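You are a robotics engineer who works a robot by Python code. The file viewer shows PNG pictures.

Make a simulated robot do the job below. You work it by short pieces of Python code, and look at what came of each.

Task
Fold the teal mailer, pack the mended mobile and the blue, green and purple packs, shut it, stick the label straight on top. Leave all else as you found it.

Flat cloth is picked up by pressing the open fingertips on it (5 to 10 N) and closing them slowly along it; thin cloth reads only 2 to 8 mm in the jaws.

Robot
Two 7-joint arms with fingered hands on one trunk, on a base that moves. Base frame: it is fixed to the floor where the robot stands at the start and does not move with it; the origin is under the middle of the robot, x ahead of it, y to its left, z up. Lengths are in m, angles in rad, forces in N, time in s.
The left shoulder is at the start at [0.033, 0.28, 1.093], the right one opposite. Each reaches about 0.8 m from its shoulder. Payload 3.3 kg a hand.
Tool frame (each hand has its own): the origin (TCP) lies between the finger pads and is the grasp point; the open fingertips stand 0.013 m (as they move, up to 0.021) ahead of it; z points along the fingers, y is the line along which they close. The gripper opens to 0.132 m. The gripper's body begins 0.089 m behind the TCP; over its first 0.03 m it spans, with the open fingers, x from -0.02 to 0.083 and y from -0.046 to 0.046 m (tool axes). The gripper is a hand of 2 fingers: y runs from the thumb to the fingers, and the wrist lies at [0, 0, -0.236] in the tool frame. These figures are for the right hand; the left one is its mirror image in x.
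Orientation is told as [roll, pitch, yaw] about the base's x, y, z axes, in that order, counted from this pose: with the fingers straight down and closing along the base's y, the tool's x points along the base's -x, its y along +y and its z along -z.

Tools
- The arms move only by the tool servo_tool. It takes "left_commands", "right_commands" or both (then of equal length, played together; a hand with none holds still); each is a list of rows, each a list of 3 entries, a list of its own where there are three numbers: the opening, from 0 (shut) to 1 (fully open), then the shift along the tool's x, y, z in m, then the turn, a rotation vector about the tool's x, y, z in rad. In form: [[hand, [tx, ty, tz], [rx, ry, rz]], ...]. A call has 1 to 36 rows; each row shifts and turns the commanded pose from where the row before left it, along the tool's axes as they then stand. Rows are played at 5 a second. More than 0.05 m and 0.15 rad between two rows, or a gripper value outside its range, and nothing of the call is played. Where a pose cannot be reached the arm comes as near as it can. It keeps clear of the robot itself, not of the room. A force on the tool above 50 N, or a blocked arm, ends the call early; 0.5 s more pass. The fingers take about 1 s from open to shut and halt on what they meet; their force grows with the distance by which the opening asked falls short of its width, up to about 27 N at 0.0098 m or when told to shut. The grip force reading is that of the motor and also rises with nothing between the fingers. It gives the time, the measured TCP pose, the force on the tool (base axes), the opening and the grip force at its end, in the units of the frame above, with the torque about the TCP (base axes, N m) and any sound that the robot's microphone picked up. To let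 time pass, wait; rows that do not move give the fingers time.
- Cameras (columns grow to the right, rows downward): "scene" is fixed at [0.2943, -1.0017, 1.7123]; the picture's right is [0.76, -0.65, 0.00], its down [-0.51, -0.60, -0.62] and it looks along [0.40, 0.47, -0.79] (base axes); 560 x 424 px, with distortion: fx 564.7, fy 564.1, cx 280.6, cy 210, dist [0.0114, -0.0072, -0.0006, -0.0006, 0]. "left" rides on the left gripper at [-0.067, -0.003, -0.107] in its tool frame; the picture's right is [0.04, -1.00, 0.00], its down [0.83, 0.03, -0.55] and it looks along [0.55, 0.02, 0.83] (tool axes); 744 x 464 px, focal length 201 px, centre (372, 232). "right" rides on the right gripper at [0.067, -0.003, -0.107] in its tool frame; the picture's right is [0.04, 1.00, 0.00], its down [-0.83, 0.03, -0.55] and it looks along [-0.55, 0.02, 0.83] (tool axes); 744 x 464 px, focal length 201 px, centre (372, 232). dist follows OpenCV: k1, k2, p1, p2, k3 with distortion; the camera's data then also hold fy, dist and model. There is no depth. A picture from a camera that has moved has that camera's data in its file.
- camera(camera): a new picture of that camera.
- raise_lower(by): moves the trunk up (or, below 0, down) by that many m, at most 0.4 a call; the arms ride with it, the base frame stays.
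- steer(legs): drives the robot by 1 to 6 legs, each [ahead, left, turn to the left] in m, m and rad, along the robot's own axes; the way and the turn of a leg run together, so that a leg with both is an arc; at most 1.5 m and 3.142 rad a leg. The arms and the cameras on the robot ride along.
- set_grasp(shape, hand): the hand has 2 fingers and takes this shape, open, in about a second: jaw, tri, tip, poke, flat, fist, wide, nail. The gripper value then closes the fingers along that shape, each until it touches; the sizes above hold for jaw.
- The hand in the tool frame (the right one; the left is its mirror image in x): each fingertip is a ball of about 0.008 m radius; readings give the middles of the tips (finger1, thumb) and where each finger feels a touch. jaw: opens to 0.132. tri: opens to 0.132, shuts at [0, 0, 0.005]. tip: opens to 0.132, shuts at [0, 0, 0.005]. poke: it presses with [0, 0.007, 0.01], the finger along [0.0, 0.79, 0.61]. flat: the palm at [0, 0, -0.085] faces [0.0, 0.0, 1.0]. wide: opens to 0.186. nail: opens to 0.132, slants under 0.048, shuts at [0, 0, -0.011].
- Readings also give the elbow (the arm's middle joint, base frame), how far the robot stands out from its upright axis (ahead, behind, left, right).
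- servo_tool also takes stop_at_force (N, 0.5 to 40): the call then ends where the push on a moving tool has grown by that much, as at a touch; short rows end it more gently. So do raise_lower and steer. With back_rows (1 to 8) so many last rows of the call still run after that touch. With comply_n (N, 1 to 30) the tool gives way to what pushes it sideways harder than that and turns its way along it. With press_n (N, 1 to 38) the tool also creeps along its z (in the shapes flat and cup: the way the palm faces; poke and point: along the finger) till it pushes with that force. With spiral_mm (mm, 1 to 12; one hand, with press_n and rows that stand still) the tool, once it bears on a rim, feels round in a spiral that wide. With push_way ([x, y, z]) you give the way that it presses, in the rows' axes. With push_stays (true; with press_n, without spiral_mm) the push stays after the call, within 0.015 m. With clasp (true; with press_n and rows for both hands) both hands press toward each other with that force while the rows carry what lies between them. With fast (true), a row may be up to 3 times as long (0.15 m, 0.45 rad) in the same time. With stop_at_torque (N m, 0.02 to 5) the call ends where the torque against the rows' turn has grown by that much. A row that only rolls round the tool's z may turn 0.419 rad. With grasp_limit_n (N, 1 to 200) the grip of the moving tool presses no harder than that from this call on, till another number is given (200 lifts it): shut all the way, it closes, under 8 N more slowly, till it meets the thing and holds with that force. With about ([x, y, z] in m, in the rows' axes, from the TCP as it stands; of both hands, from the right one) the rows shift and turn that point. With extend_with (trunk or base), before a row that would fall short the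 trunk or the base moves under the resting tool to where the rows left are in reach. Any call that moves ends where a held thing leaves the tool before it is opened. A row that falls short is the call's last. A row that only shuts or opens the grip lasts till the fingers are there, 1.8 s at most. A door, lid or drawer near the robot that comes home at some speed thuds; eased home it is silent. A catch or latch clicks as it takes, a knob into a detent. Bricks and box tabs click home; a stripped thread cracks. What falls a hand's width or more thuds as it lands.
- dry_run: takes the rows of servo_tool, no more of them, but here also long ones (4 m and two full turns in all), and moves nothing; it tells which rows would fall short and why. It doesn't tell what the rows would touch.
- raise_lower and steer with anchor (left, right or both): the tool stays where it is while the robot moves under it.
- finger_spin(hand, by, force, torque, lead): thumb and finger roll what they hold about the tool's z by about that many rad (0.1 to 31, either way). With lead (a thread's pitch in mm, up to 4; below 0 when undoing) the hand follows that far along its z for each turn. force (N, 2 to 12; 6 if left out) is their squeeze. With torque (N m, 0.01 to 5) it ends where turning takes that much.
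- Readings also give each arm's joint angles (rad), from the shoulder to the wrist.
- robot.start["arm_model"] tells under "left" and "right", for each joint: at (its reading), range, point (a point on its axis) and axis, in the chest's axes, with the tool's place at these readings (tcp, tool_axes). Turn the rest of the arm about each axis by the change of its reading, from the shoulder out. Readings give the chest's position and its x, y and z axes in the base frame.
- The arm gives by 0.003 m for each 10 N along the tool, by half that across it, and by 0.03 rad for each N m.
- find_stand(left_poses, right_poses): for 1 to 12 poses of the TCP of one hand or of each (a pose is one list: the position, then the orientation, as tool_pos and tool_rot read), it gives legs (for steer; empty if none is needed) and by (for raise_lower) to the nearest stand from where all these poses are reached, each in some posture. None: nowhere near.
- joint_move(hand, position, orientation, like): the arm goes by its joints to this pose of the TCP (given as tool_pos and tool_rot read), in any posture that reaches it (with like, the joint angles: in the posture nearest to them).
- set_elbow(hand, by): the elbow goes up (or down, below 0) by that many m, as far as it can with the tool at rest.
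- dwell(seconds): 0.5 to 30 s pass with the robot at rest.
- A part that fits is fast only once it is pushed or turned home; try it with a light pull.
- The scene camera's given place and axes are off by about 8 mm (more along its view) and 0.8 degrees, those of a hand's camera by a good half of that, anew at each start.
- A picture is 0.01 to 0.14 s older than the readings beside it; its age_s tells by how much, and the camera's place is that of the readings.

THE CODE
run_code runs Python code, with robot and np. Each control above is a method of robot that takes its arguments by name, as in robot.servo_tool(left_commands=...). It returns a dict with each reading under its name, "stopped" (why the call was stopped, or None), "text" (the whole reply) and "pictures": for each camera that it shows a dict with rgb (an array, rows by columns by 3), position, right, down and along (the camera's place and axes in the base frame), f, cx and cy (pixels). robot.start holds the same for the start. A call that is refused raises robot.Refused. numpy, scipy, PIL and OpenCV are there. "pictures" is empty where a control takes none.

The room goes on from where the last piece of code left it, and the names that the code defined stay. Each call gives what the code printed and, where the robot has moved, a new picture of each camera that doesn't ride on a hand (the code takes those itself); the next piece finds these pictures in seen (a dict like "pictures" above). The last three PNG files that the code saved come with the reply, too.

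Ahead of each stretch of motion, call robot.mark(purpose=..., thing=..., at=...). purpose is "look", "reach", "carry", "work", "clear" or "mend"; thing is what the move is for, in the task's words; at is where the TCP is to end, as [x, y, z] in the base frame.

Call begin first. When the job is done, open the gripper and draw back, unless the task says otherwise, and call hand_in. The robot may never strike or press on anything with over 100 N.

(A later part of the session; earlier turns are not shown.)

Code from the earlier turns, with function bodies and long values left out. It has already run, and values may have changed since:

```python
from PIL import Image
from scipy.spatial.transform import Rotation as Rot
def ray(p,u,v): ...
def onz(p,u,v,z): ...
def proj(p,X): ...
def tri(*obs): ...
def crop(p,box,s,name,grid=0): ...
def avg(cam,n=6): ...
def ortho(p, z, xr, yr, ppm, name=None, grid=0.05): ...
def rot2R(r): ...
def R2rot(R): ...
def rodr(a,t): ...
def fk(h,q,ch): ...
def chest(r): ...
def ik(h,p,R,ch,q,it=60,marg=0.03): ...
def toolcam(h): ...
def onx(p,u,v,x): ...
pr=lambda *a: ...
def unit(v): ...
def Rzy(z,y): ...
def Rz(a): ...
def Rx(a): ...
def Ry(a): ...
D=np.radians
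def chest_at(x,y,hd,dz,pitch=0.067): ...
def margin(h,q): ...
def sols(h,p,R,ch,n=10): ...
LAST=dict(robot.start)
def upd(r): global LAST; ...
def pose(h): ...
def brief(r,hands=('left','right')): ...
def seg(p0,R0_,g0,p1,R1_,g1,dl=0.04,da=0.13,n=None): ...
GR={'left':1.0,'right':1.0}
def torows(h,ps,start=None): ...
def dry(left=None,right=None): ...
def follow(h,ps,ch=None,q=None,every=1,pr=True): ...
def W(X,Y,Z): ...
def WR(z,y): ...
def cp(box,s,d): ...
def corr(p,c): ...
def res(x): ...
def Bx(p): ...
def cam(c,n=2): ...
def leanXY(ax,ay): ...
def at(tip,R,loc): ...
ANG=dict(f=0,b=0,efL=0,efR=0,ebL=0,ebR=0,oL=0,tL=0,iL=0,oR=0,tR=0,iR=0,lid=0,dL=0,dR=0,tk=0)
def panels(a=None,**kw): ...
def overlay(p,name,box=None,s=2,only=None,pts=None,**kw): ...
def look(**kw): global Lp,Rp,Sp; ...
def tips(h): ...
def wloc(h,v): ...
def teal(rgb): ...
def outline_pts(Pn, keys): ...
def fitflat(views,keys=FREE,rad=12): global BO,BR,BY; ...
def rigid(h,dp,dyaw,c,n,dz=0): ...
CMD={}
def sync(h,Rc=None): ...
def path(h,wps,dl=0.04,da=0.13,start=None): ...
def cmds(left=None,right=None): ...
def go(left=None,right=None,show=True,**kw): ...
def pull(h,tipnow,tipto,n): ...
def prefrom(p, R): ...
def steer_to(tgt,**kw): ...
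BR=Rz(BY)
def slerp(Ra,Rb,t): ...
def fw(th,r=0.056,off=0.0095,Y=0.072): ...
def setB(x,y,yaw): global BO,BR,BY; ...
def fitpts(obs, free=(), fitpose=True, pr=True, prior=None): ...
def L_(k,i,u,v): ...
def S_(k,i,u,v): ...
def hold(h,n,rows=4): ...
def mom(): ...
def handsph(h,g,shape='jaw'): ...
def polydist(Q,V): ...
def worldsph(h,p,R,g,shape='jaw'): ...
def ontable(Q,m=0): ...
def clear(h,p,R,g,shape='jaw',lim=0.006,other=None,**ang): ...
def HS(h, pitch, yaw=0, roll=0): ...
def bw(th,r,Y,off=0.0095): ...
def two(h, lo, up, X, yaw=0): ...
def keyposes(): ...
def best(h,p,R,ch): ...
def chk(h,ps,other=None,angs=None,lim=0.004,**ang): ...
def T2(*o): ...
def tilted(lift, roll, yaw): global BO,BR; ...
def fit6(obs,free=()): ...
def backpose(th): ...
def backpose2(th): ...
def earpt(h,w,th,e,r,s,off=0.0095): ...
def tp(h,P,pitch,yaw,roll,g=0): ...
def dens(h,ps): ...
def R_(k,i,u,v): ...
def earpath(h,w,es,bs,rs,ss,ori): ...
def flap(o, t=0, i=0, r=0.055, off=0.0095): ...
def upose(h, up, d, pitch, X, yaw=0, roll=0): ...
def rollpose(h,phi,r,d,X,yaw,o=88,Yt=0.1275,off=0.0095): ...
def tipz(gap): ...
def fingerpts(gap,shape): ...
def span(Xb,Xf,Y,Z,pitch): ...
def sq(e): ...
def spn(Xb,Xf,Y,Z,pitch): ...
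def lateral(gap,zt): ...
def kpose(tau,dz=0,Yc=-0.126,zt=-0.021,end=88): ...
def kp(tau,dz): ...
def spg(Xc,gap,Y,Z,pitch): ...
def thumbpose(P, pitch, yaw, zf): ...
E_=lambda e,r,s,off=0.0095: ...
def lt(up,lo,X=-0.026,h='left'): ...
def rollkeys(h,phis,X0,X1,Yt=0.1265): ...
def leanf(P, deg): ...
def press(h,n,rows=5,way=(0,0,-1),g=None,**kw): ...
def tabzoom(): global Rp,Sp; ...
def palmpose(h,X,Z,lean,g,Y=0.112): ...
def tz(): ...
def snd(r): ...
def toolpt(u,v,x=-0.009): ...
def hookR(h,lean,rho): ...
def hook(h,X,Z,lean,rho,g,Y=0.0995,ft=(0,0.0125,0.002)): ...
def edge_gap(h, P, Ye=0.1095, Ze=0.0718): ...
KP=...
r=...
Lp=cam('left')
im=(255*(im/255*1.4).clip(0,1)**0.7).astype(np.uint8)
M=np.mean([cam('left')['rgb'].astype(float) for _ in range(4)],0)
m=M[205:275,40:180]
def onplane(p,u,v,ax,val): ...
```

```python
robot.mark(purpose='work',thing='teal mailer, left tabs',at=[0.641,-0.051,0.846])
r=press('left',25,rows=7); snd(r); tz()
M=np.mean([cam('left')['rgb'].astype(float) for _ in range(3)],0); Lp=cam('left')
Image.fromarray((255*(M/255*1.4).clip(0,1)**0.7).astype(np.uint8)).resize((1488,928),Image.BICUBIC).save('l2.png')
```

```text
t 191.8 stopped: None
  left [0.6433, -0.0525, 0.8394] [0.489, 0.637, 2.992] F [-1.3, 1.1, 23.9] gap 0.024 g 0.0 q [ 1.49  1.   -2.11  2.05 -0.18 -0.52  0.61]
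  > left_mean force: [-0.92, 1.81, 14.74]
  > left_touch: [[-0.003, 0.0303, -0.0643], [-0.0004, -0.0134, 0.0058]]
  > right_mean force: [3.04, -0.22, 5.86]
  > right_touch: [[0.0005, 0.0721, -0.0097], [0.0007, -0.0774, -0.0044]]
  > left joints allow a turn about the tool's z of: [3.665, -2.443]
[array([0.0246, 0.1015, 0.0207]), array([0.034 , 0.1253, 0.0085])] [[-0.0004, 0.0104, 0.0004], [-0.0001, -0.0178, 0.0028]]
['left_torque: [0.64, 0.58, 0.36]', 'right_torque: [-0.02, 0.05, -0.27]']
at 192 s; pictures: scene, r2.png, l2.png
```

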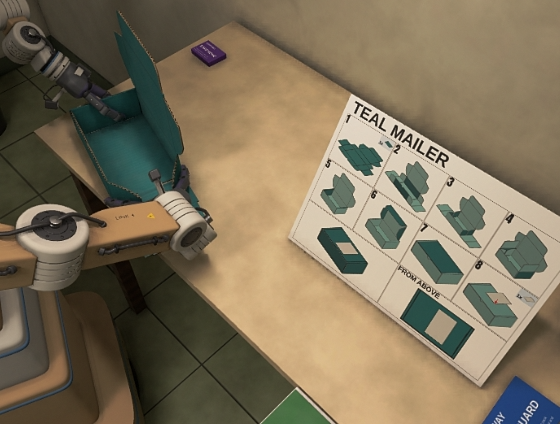

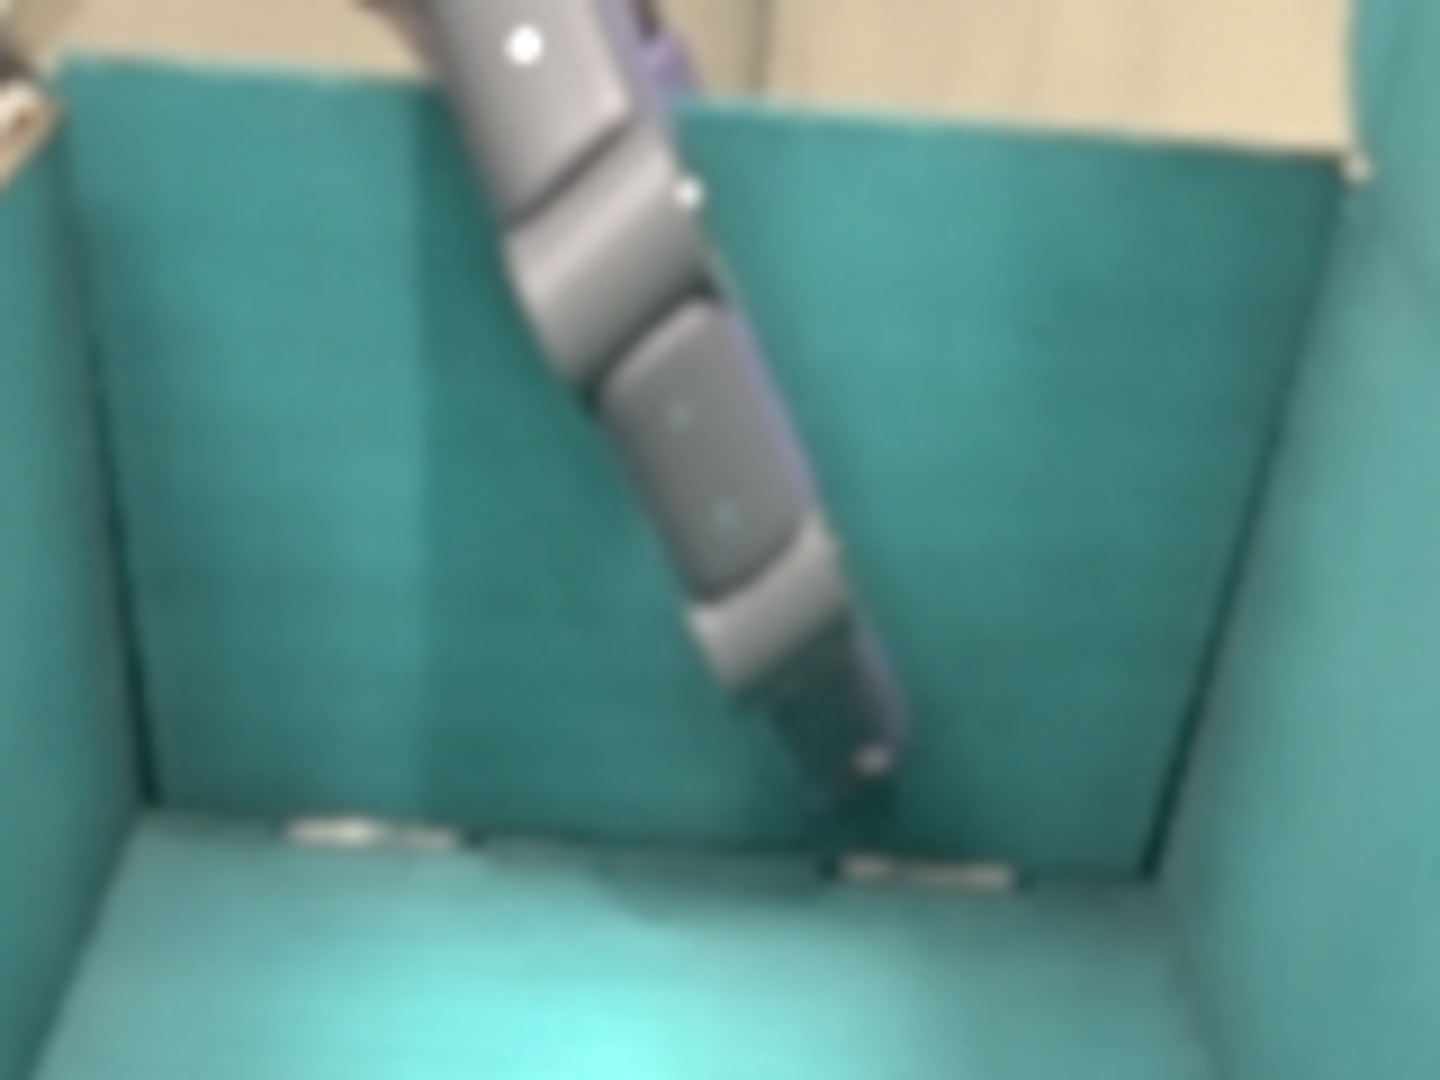

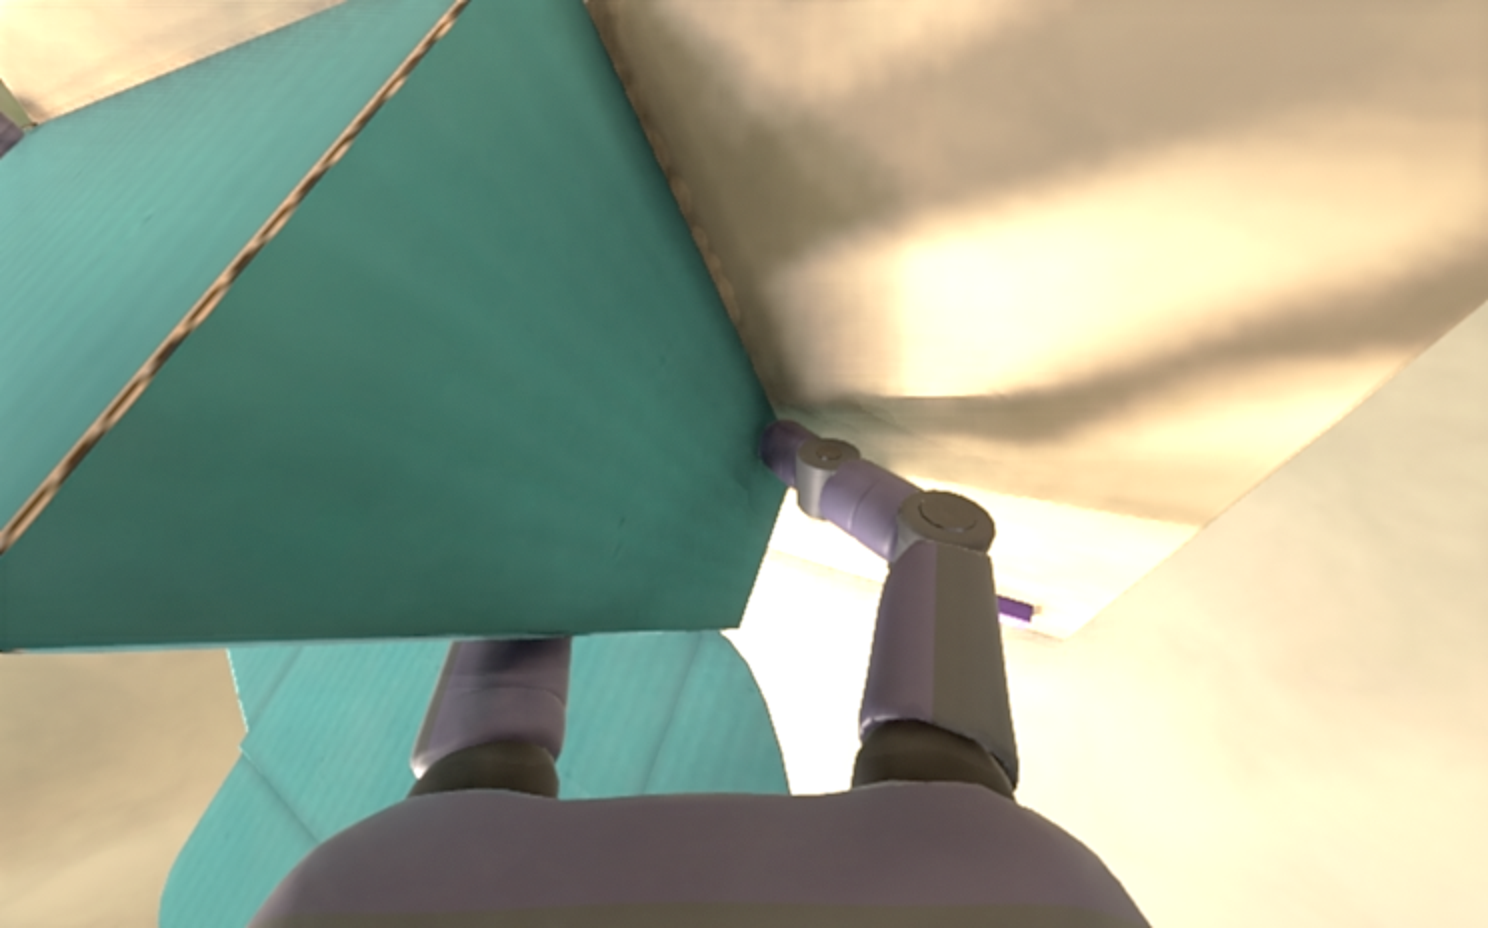

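```python
r=press('left',22,rows=5,g=0.16); snd(r); tz()
```

```text
t 192.9 stopped: None
  left [0.6441, -0.0512, 0.8393] [0.491, 0.639, 2.992] F [-1.5, 2.3, 22.9] gap 0.023 g 4.9 q [ 1.49  1.   -2.11  2.05 -0.18 -0.51  0.6 ]
  > left_mean force: [-0.99, 1.53, 21.03]
  > left_touch: [[-0.0037, 0.0301, -0.0647], [-0.002, -0.015, 0.0081]]
  > right_mean force: [3.11, 0.18, 5.43]
  > right_touch: [[0.0, 0.0728, -0.0089], [-0.0001, -0.077, -0.0045]]
  > left joints allow a turn about the tool's z of: [3.665, -2.443]
[array([0.0263, 0.0978, 0.0191]), array([0.0356, 0.1281, 0.0079])] [[-0.0004, 0.014, 0.0045], [0.0004, -0.0195, 0.003]]
['left_torque: [0.57, 0.58, 0.31]', 'right_torque: [-0.02, 0.04, -0.3]']
at 193 s; pictures: scene, r2.png
```

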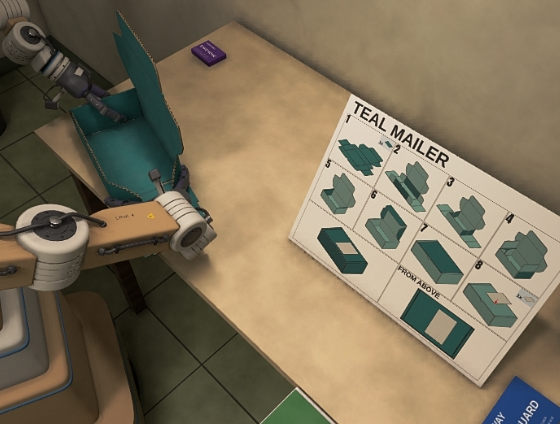

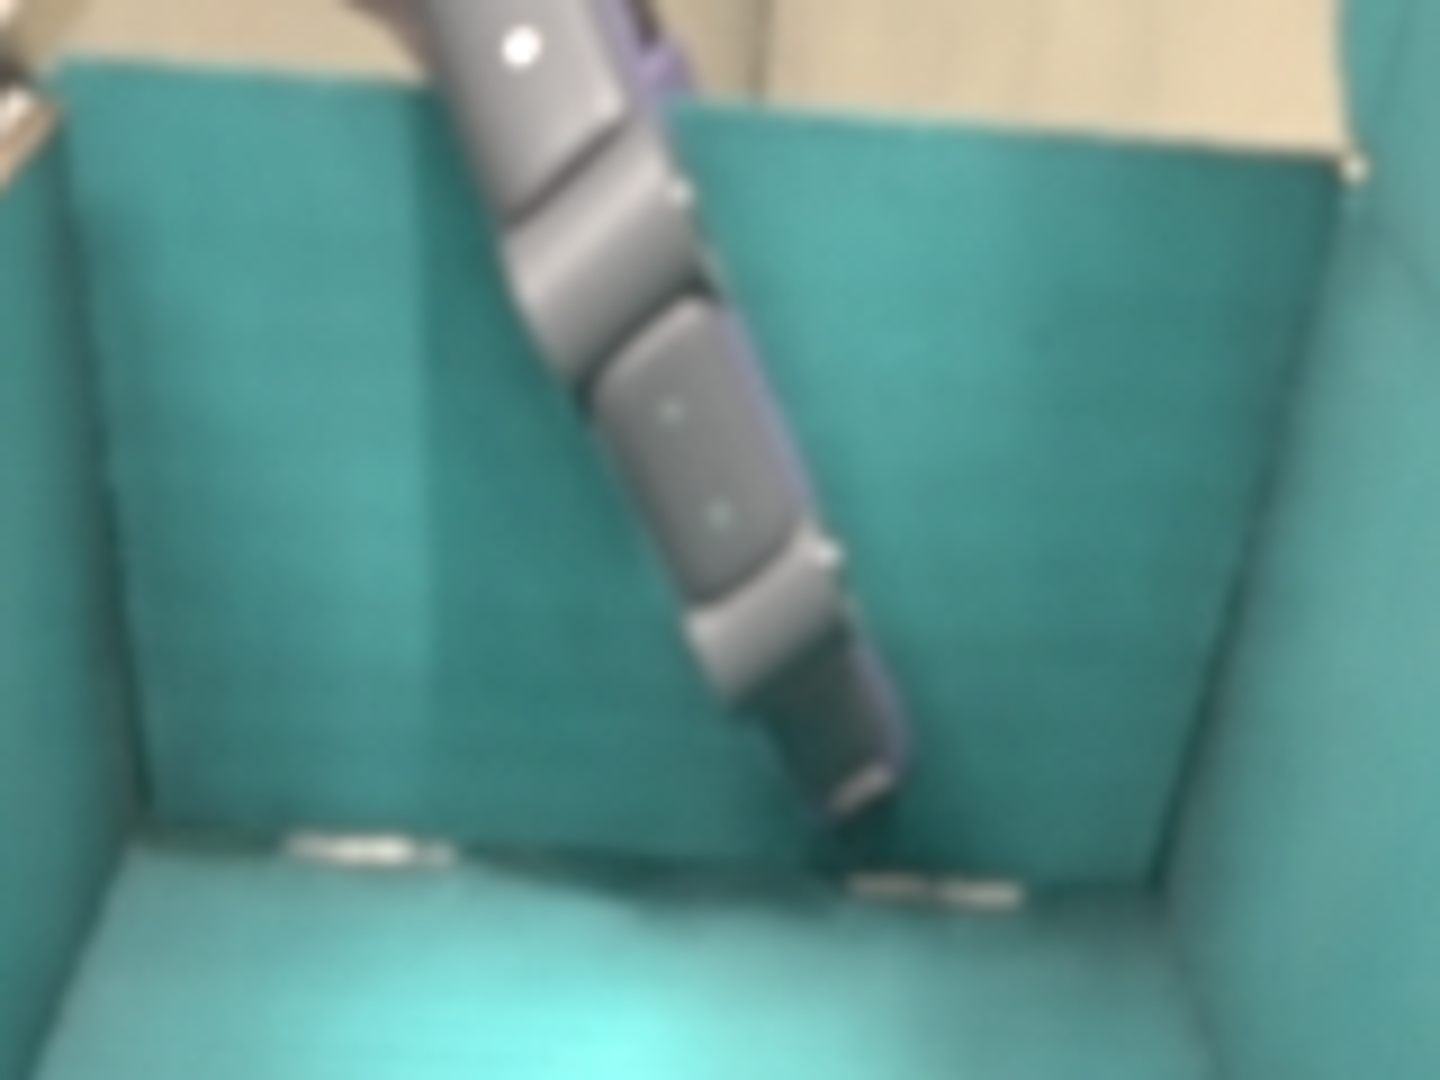

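```python
def meas(save=True):
    M=np.mean([cam('right')['rgb'].astype(float) for _ in range(6)],0)
    out={}
    for nm,(x0,x1) in dict(topF=(322,345),topB=(425,452)).items():
        vs=[]
        for x in range(x0,x1):
            c=M[0:30,x,0]/(M[0:30,x,1]+1); hi=c[:3].mean(); lo=c[-6:].mean(); vs.append(((c-lo)/(hi-lo)).clip(0,1).sum())
        out[nm]=round(float(np.mean(vs)),2)
    for nm,(x0,x1) in dict(tabF=(338,365),tabB=(400,428)).items():
        a=M[84:106,x0:x1]; w=(a[...,0]-0.55*a[...,1]).clip(0).mean(1); w=(w-np.median(w)).clip(0)
        out[nm]=(round(float((w*np.arange(84,106)).sum()/w.sum()),2),int(w.sum()))
    a=M[10:26,452:468]; w=(a[...,0]-0.6*a[...,1]).clip(0); w[:7,:7]=0
    print(out)
    if save:
        m=M[0:120,310:470]; Image.fromarray((255*(m/np.percentile(m[70:],99.9)).clip(0,1)**0.8).astype(np.uint8)).resize((1440,1080),Image.BICUBIC).save('r2.png')
    return M
M0=meas(False)
r=upd(robot.servo_tool(right_commands=[[GR['right'],[0,0,0],[0,0,0]]]*3,grasp_limit_n=11)); brief(r,('left','right')); snd(r)
M1=meas(False)
r=press('left',34,rows=7,g=0.0,grasp_limit_n=12); snd(r); M2=meas()
```

```text
{'topF': 8.02, 'topB': 16.22, 'tabF': (94.98, 83), 'tabB': (95.85, 33)}
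t 194.0 stopped: None
  left [0.6441, -0.0512, 0.8393] [0.491, 0.639, 2.992] F [-0.8, 2.3, 22.1] gap 0.023 g 4.7 q [ 1.49  1.   -2.11  2.05 -0.18 -0.51  0.6 ]
  right [0.5824, -0.2584, 0.8334] [0.01, 1.195, -1.706] F [-0.1, 0.5, 5.9] gap 0.1437 g 11.9 q [ 1.17  0.04 -1.61  0.4  -0.82  1.05  1.92]
  > left_mean force: [-0.92, 2.53, 22.3]
  > left_touch: [[-0.0033, 0.0316, -0.0646], [-0.0017, -0.0162, 0.0081]]
  > right_mean force: [1.69, -0.03, 5.39]
  > right_touch: [[0.0, 0.0731, -0.0103], [0.0003, -0.0769, -0.0039]]
  > right joints allow a turn about the tool's z of: [1.047, -6.283]
['left_torque: [0.54, 0.56, 0.31]', 'right_torque: [-0.03, -0.01, -0.37]']
{'topF': 7.86, 'topB': 16.06, 'tabF': (94.97, 82), 'tabB': (95.95, 34)}
t 195.7 stopped: None
  left [0.6439, -0.0517, 0.8385] [0.479, 0.642, 2.991] F [-2.3, 3.0, 32.5] gap 0.023 g 11.7 q [ 1.49  0.99 -2.11  2.05 -0.19 -0.53  0.61]
  > left_mean force: [-2.56, 2.77, 33.11]
  > left_touch: [[-0.0027, 0.0312, -0.0669], [-0.0021, -0.0155, 0.0071]]
  > right_mean force: [1.94, 0.11, 4.64]
  > right_touch: [[-0.0006, 0.0732, -0.0098], [-0.0004, -0.0775, -0.0023]]
  > left joints allow a turn about the tool's z of: [3.665, -2.618]
[array([0.0256, 0.1012, 0.0194]), array([0.0347, 0.1263, 0.0079])] [[-0.0002, 0.0112, 0.0014], [0.0002, -0.0179, 0.0029]]
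['left_torque: [0.96, 0.66, 0.49]', 'right_torque: [-0.06, -0.02, -0.31]']
{'topF': 8.48, 'topB': 16.8, 'tabF': (94.44, 67), 'tabB': (97.14, 19)}
at 196 s; pictures: scene, r2.png
```

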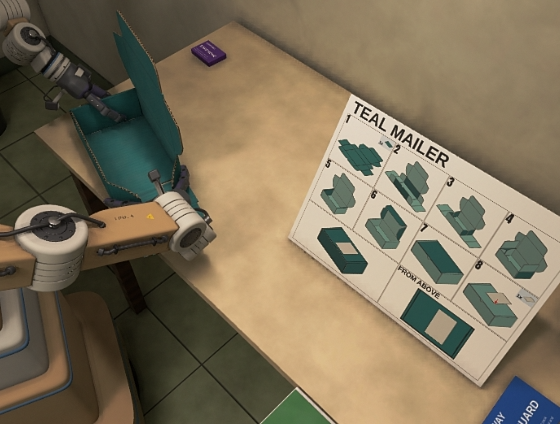

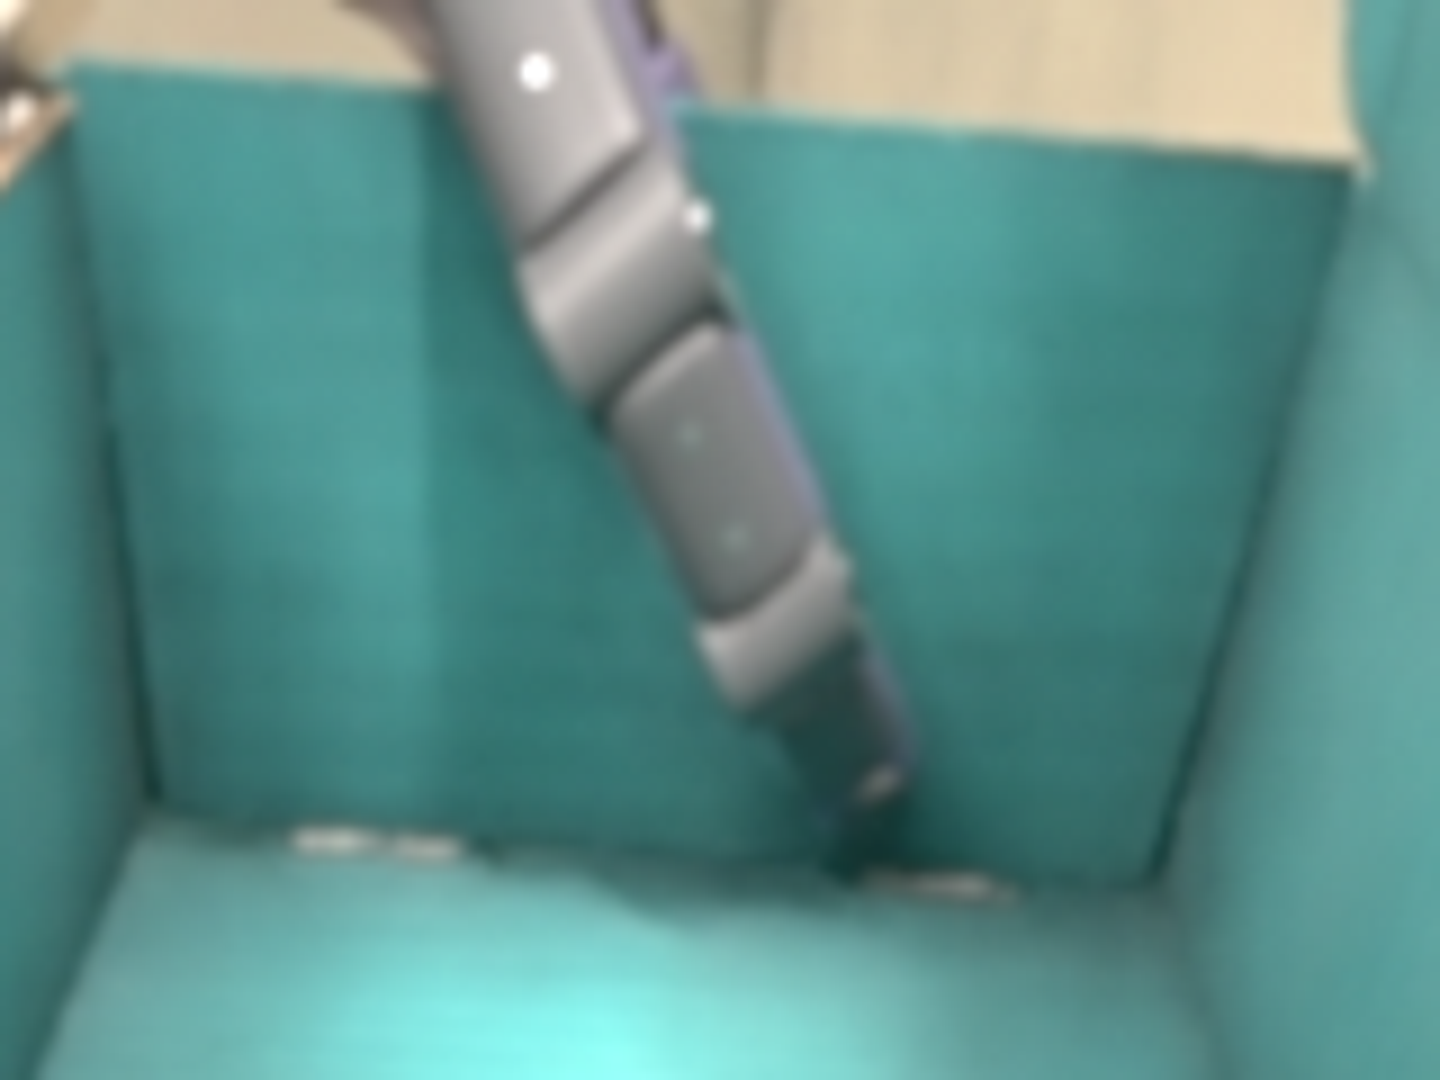

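```python
r=press('left',34,rows=5,g=0.0,grasp_limit_n=20); snd(r); M3=meas()
```

```text
t 196.9 stopped: None
  left [0.6442, -0.0518, 0.8381] [0.473, 0.638, 2.991] F [-4.9, 1.3, 33.7] gap 0.0229 g 20.0 q [ 1.49  0.98 -2.11  2.04 -0.19 -0.53  0.62]
  > left_mean force: [-3.87, 1.51, 33.62]
  > left_touch: [[-0.0037, 0.0301, -0.0663], [-0.0004, -0.013, 0.0051]]
  > right_mean force: [1.86, 0.22, 4.59]
  > right_touch: [[0.0006, 0.0732, -0.01], [-0.0005, -0.0772, -0.0032]]
  > left joints allow a turn about the tool's z of: [3.665, -2.618]
[array([0.0266, 0.1017, 0.0188]), array([0.0334, 0.1257, 0.008 ])] [[0.0002, 0.0104, 0.0016], [-0.0007, -0.0167, 0.002]]
['left_torque: [1.11, 0.74, 0.68]', 'right_torque: [0.0, -0.02, -0.32]']
{'topF': 8.43, 'topB': 16.85, 'tabF': (94.41, 68), 'tabB': (98.62, 17)}
at 197 s; pictures: scene, r2.png
```

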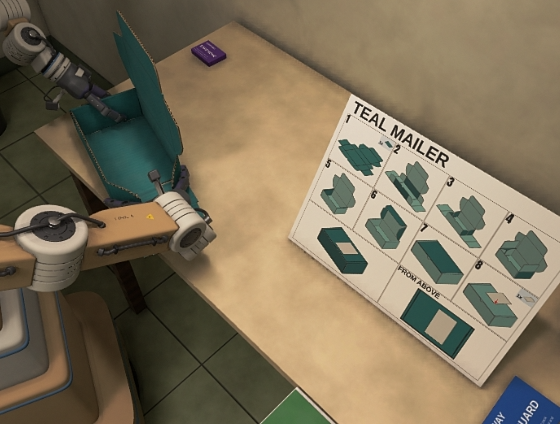

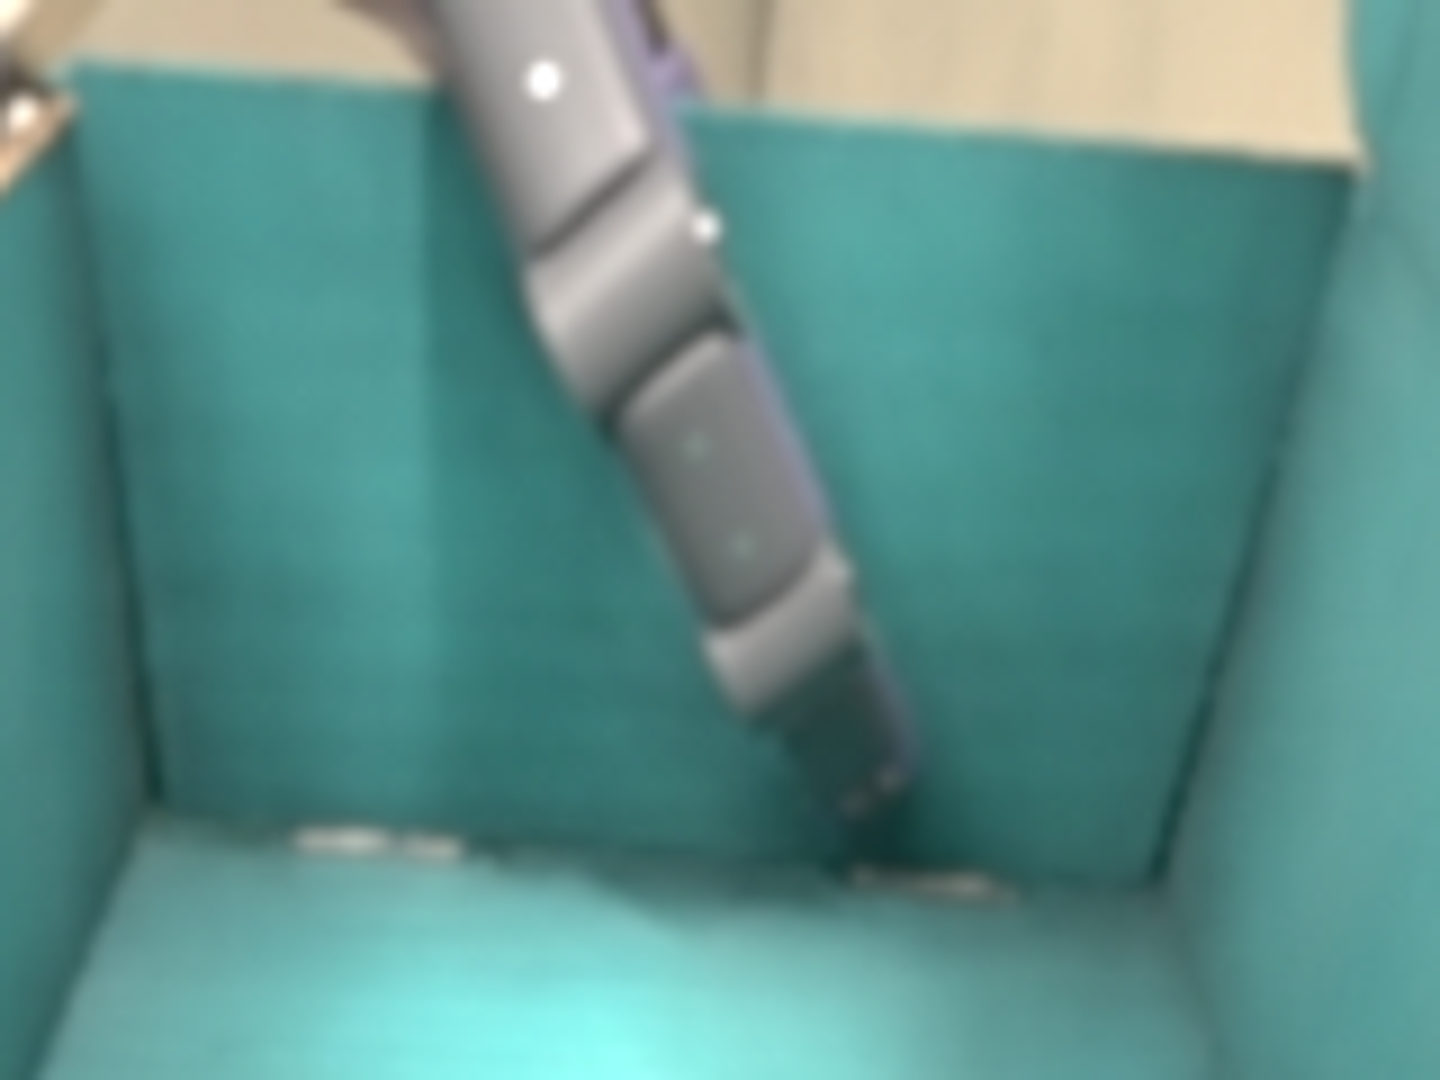

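```python
def rock(h,degs,N,hold_rows=2,**kw):
    s=1 if h=='left' else -1
    p,R=CMD[h][:2]; piv=p+R@np.array([-0.003*s,0.030,-0.066]); ps=[]
    for a in degs:
        Q=Rot.from_rotvec(BR[:,0]*D(a*s)).as_matrix(); ps.append((piv+Q@(p-piv),Q@R,GR[h]))
    ps+=[ps[-1]]*hold_rows
    print('tcp',Bx(p).round(4),'->',Bx(ps[-1][0]).round(4))
    r=go(**{h:ps},press_n=N,push_way=wloc(h,[0,0,-1]),**kw); snd(r); return r
r=rock('left',[1,2,3,4],30); M4=meas()
```

```text
tcp [0.0268 0.112  0.0025] -> [0.0268 0.1161 0.0024]
t 198.3 stopped: None
  left [0.6453, -0.0506, 0.8376] [0.405, 0.637, 2.944] F [-1.6, -4.1, 30.3] gap 0.0225 g 20.1 q [ 1.51  0.96 -2.1   2.05 -0.27 -0.57  0.65]
  > left_mean force: [-2.32, -3.88, 27.86]
  > left_touch: [[-0.0025, 0.0304, -0.068], [0.0004, -0.0105, 0.0044]]
  > right_mean force: [1.15, 0.5, 4.99]
  > right_touch: [[-0.0007, 0.0726, -0.0092], [-0.0004, -0.0772, -0.0022]]
  > left joints allow a turn about the tool's z of: [3.665, -2.443]
  err left [ 0.002  -0.0033  0.0131] 0.033 tips [array([0.0274, 0.103 , 0.0177]), array([0.0345, 0.1258, 0.0088])]
['left_torque: [0.69, 0.65, 0.42]', 'right_torque: [-0.07, -0.01, -0.29]']
{'topF': 8.65, 'topB': 17.07, 'tabF': (94.28, 65), 'tabB': (98.64, 21)}
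at 198 s; pictures: scene, r2.png
```

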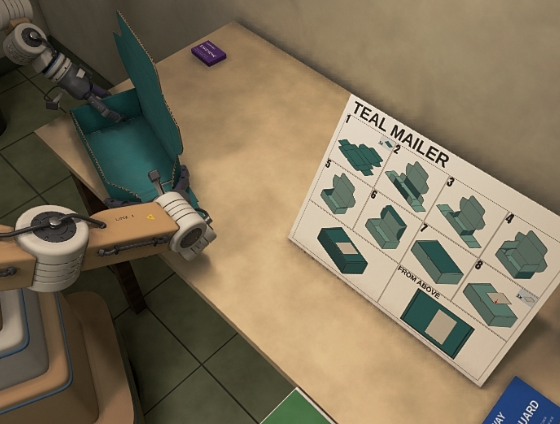

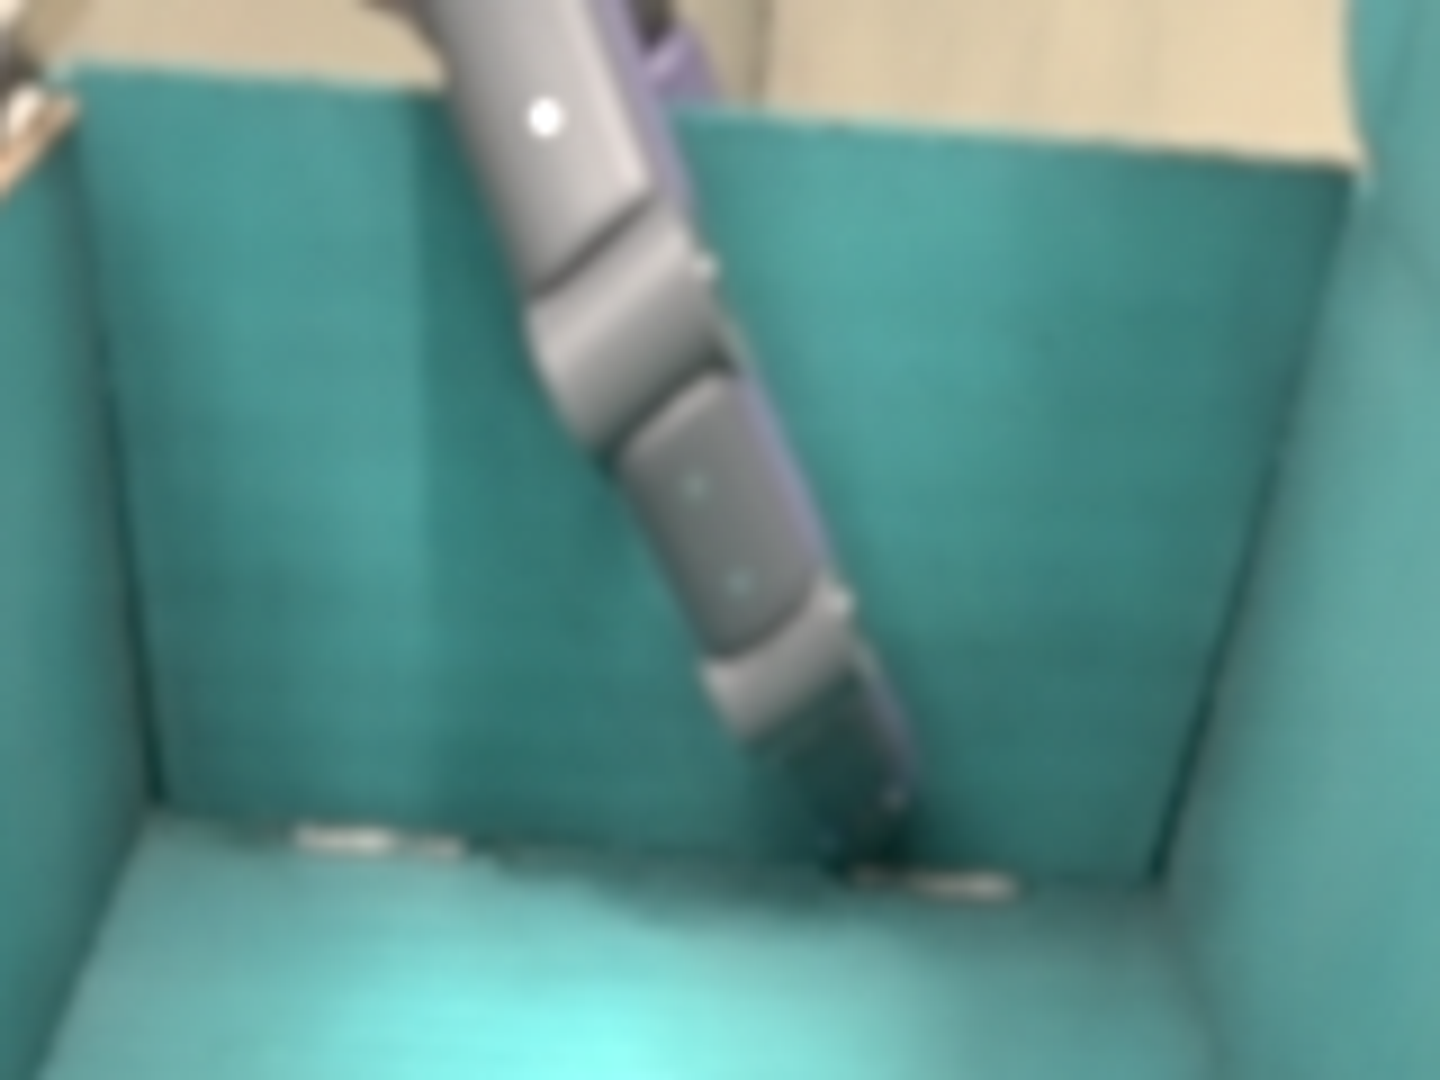

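```python
def pivot(h,seq,N,hold_rows=2,loc=(-0.003,0.030,-0.067),g=None,dY=0,**kw):
    # seq: (lean, roll) changes in degrees about the link's touch
    s=1 if h=='left' else -1
    p,R=CMD[h][:2]; piv=p+R@np.array([loc[0]*s,loc[1],loc[2]]); ps=[]
    for i,(le,ro) in enumerate(seq):
        Q=(Rot.from_rotvec(BR[:,1]*D(-le))*Rot.from_rotvec(BR[:,0]*D(ro*s))).as_matrix(); ps.append((piv+Q@(p-piv)+BR[:,1]*s*dY*(i+1)/len(seq),Q@R,GR[h] if g is None else g))
    ps+=[ps[-1]]*hold_rows
    pm=pose(h)[0]; dz=pm-p
    print('tcp',Bx(pm).round(4),'->',Bx(ps[-1][0]+dz).round(4),'cam',Bx(ps[-1][0]+dz+ps[-1][1]@np.array([-0.067*s,0,-0.107])).round(3))
    r=go(**{h:ps},press_n=N,push_way=wloc(h,[0,0,-1]),**kw); snd(r); linkf(h); return r
def linkf(h):
    F=np.array(LAST[h+'_force'])@BR; T=np.array(LAST[h+'_torque'])@BR; p,R=pose(h)
    t=LAST.get(h+'_touch'); 
    try: c=np.array(t[0],float); rr=(R@c)@BR; FY=T[2]/rr[0]; FZ=(rr[2]*F[0]-T[1])/rr[0]; print('link at',(Bx(p)+rr).round(4),'FY %.1f FZ %.1f'%(FY,FZ),'F',F.round(1))
    except Exception as e: print('F',F.round(1),T.round(2),t)
linkf('left')
r=pivot('left',[(3,0),(6,0),(8,0),(10,0)],33,hold_rows=4,grasp_limit_n=4); M5=meas()
```

```text
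link at [-0.017   0.1142  0.0739] FY -9.1 FZ 17.3 F [-1.  -4.3 30.3]
tcp [0.0293 0.1131 0.0155] -> [0.0385 0.1131 0.0244] cam [-0.077  0.161  0.044]
t 200.4 stopped: None
  left [0.6505, -0.0538, 0.8405] [0.389, 0.786, 2.944] F [-3.5, -7.6, 32.2] gap 0.0239 g 3.4 q [ 1.4   0.97 -2.11  2.07 -0.01 -0.7   0.4 ]
  > left_mean force: [-4.37, -8.01, 32.3]
  > left_touch: [[-0.0027, 0.0289, -0.0757], [-0.0005, -0.0129, 0.006]]
  > right_mean force: [1.14, 1.45, 4.48]
  > right_touch: [[-0.0004, 0.0731, -0.0088], [-0.0009, -0.0771, -0.0008]]
  > left joints allow a turn about the tool's z of: [3.316, -2.793]
  err left [-0.0018 -0.0049  0.0074] 0.028 tips [array([0.0326, 0.0959, 0.0196]), array([0.0425, 0.1282, 0.0107])]
['left_torque: [1.08, 1.63, 0.74]', 'right_torque: [-0.02, -0.03, -0.23]']
link at [-0.0241  0.1155  0.0737] FY -12.5 FZ 32.2 F [-2.3 -8.  32.2]
{'topF': 8.31, 'topB': 17.11, 'tabF': (94.18, 56), 'tabB': (94.24, 14)}
at 200 s; pictures: scene, r2.png
```

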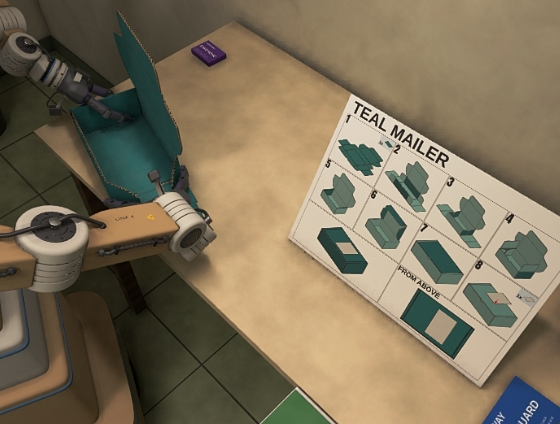

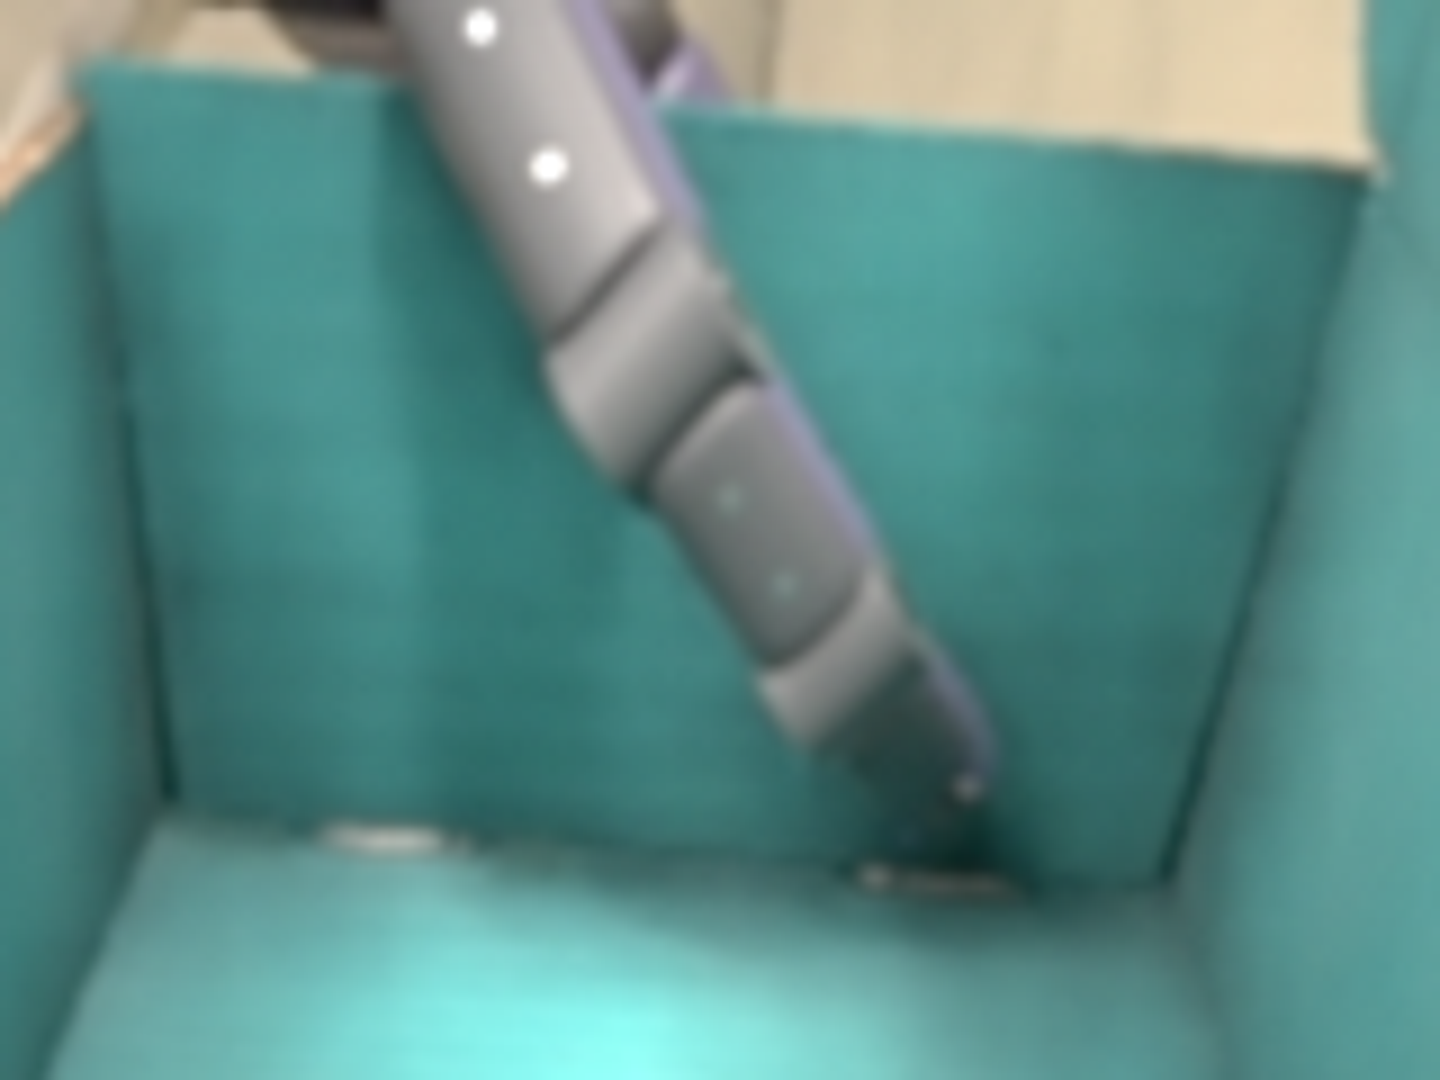

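```python
r=press('left',1.5,rows=7,g=0.0,grasp_limit_n=7); snd(r); linkf('left'); M6=meas()
```

```text
t 202.0 stopped: None
  left [0.6532, -0.0505, 0.8441] [0.386, 0.807, 2.93] F [0.8, -4.3, 2.4] gap 0.0219 g 6.7 q [ 1.4   1.   -2.11  2.1   0.03 -0.71  0.34]
  > left_mean force: [-0.09, -6.66, 8.15]
  > left_touch: [[-0.0029, 0.0275, -0.0724], [-0.0008, -0.0127, 0.0062]]
  > right_mean force: [-0.56, 2.17, 4.85]
  > right_touch: [[-0.0004, 0.0711, -0.0085], [-0.0001, -0.0783, -0.0001]]
  > left joints allow a turn about the tool's z of: [3.316, -2.793]
[array([0.0351, 0.1031, 0.0227]), array([0.0458, 0.1301, 0.0142])] [[-0.0004, 0.011, 0.003], [-0.0003, -0.0192, 0.004]]
['left_torque: [0.45, 0.37, 0.46]', 'right_torque: [-0.08, -0.08, -0.06]']
link at [-0.0206  0.1197  0.0735] FY -8.0 FZ 6.2 F [ 1.4 -4.1  2.4]
{'topF': 7.06, 'topB': 15.9, 'tabF': (93.41, 74), 'tabB': (98.3, 19)}
at 202 s; pictures: scene, r2.png
```

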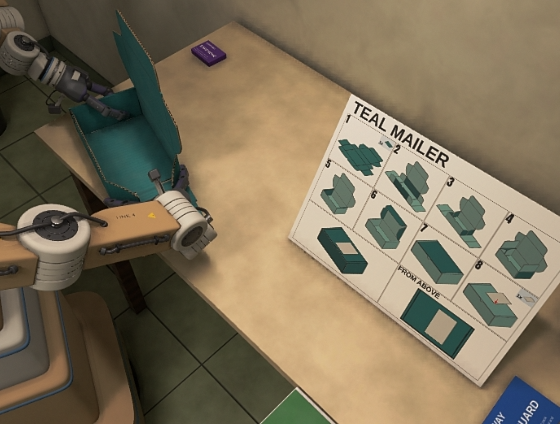

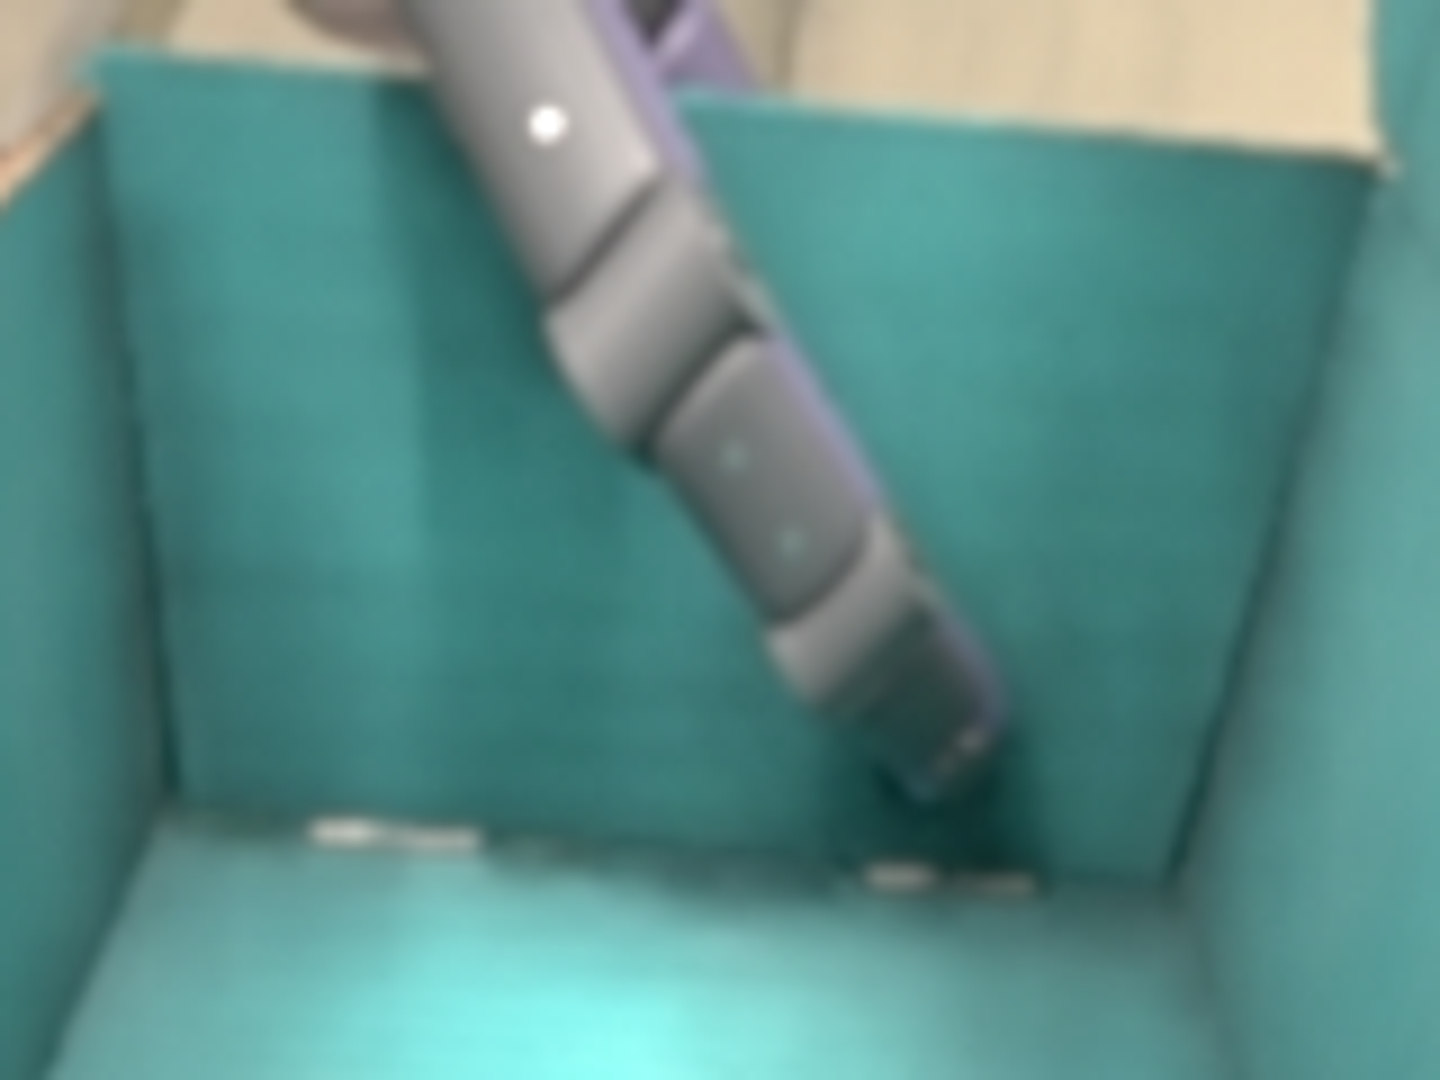

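```python
p,R=CMD['left'][:2]
ps=[(p+np.array([0,0,0.003]),R,0.0),(p+np.array([0,0,0.006]),R,0.0)]+[(p+np.array([0,0,0.006]),R,0.0)]*3
r=go(left=ps); snd(r); linkf('left'); M7=meas()
```

```text
t 203.1 stopped: None
  left [0.6523, -0.0484, 0.8498] [0.389, 0.814, 2.923] F [0.4, -1.9, -2.2] gap 0.0169 g 7.4 q [ 1.4   1.01 -2.11  2.11  0.04 -0.7   0.32]
  > left_mean force: [-0.05, -1.77, -1.53]
  > left_touch: [[-0.0044, 0.0287, -0.0671], [0.0007, -0.0124, 0.0066]]
  > right_mean force: [-0.65, 1.44, 4.62]
  > right_touch: [[-0.0004, 0.0726, -0.0089], [0.0, -0.077, 0.0012]]
  > left joints allow a turn about the tool's z of: [3.316, -2.793]
  err left [-0.0006  0.0009 -0.0008] 0.035 tips [array([0.0342, 0.106 , 0.0285]), array([0.0446, 0.1307, 0.0201])]
['left_torque: [0.21, 0.05, 0.23]', 'right_torque: [0.01, -0.09, 0.02]']
link at [-0.0201  0.1191  0.0746] FY -4.1 FZ 0.9 F [ 0.7 -1.8 -2.2]
{'topF': 6.55, 'topB': 15.25, 'tabF': (92.23, 63), 'tabB': (97.27, 21)}
at 203 s; pictures: scene, r2.png
```

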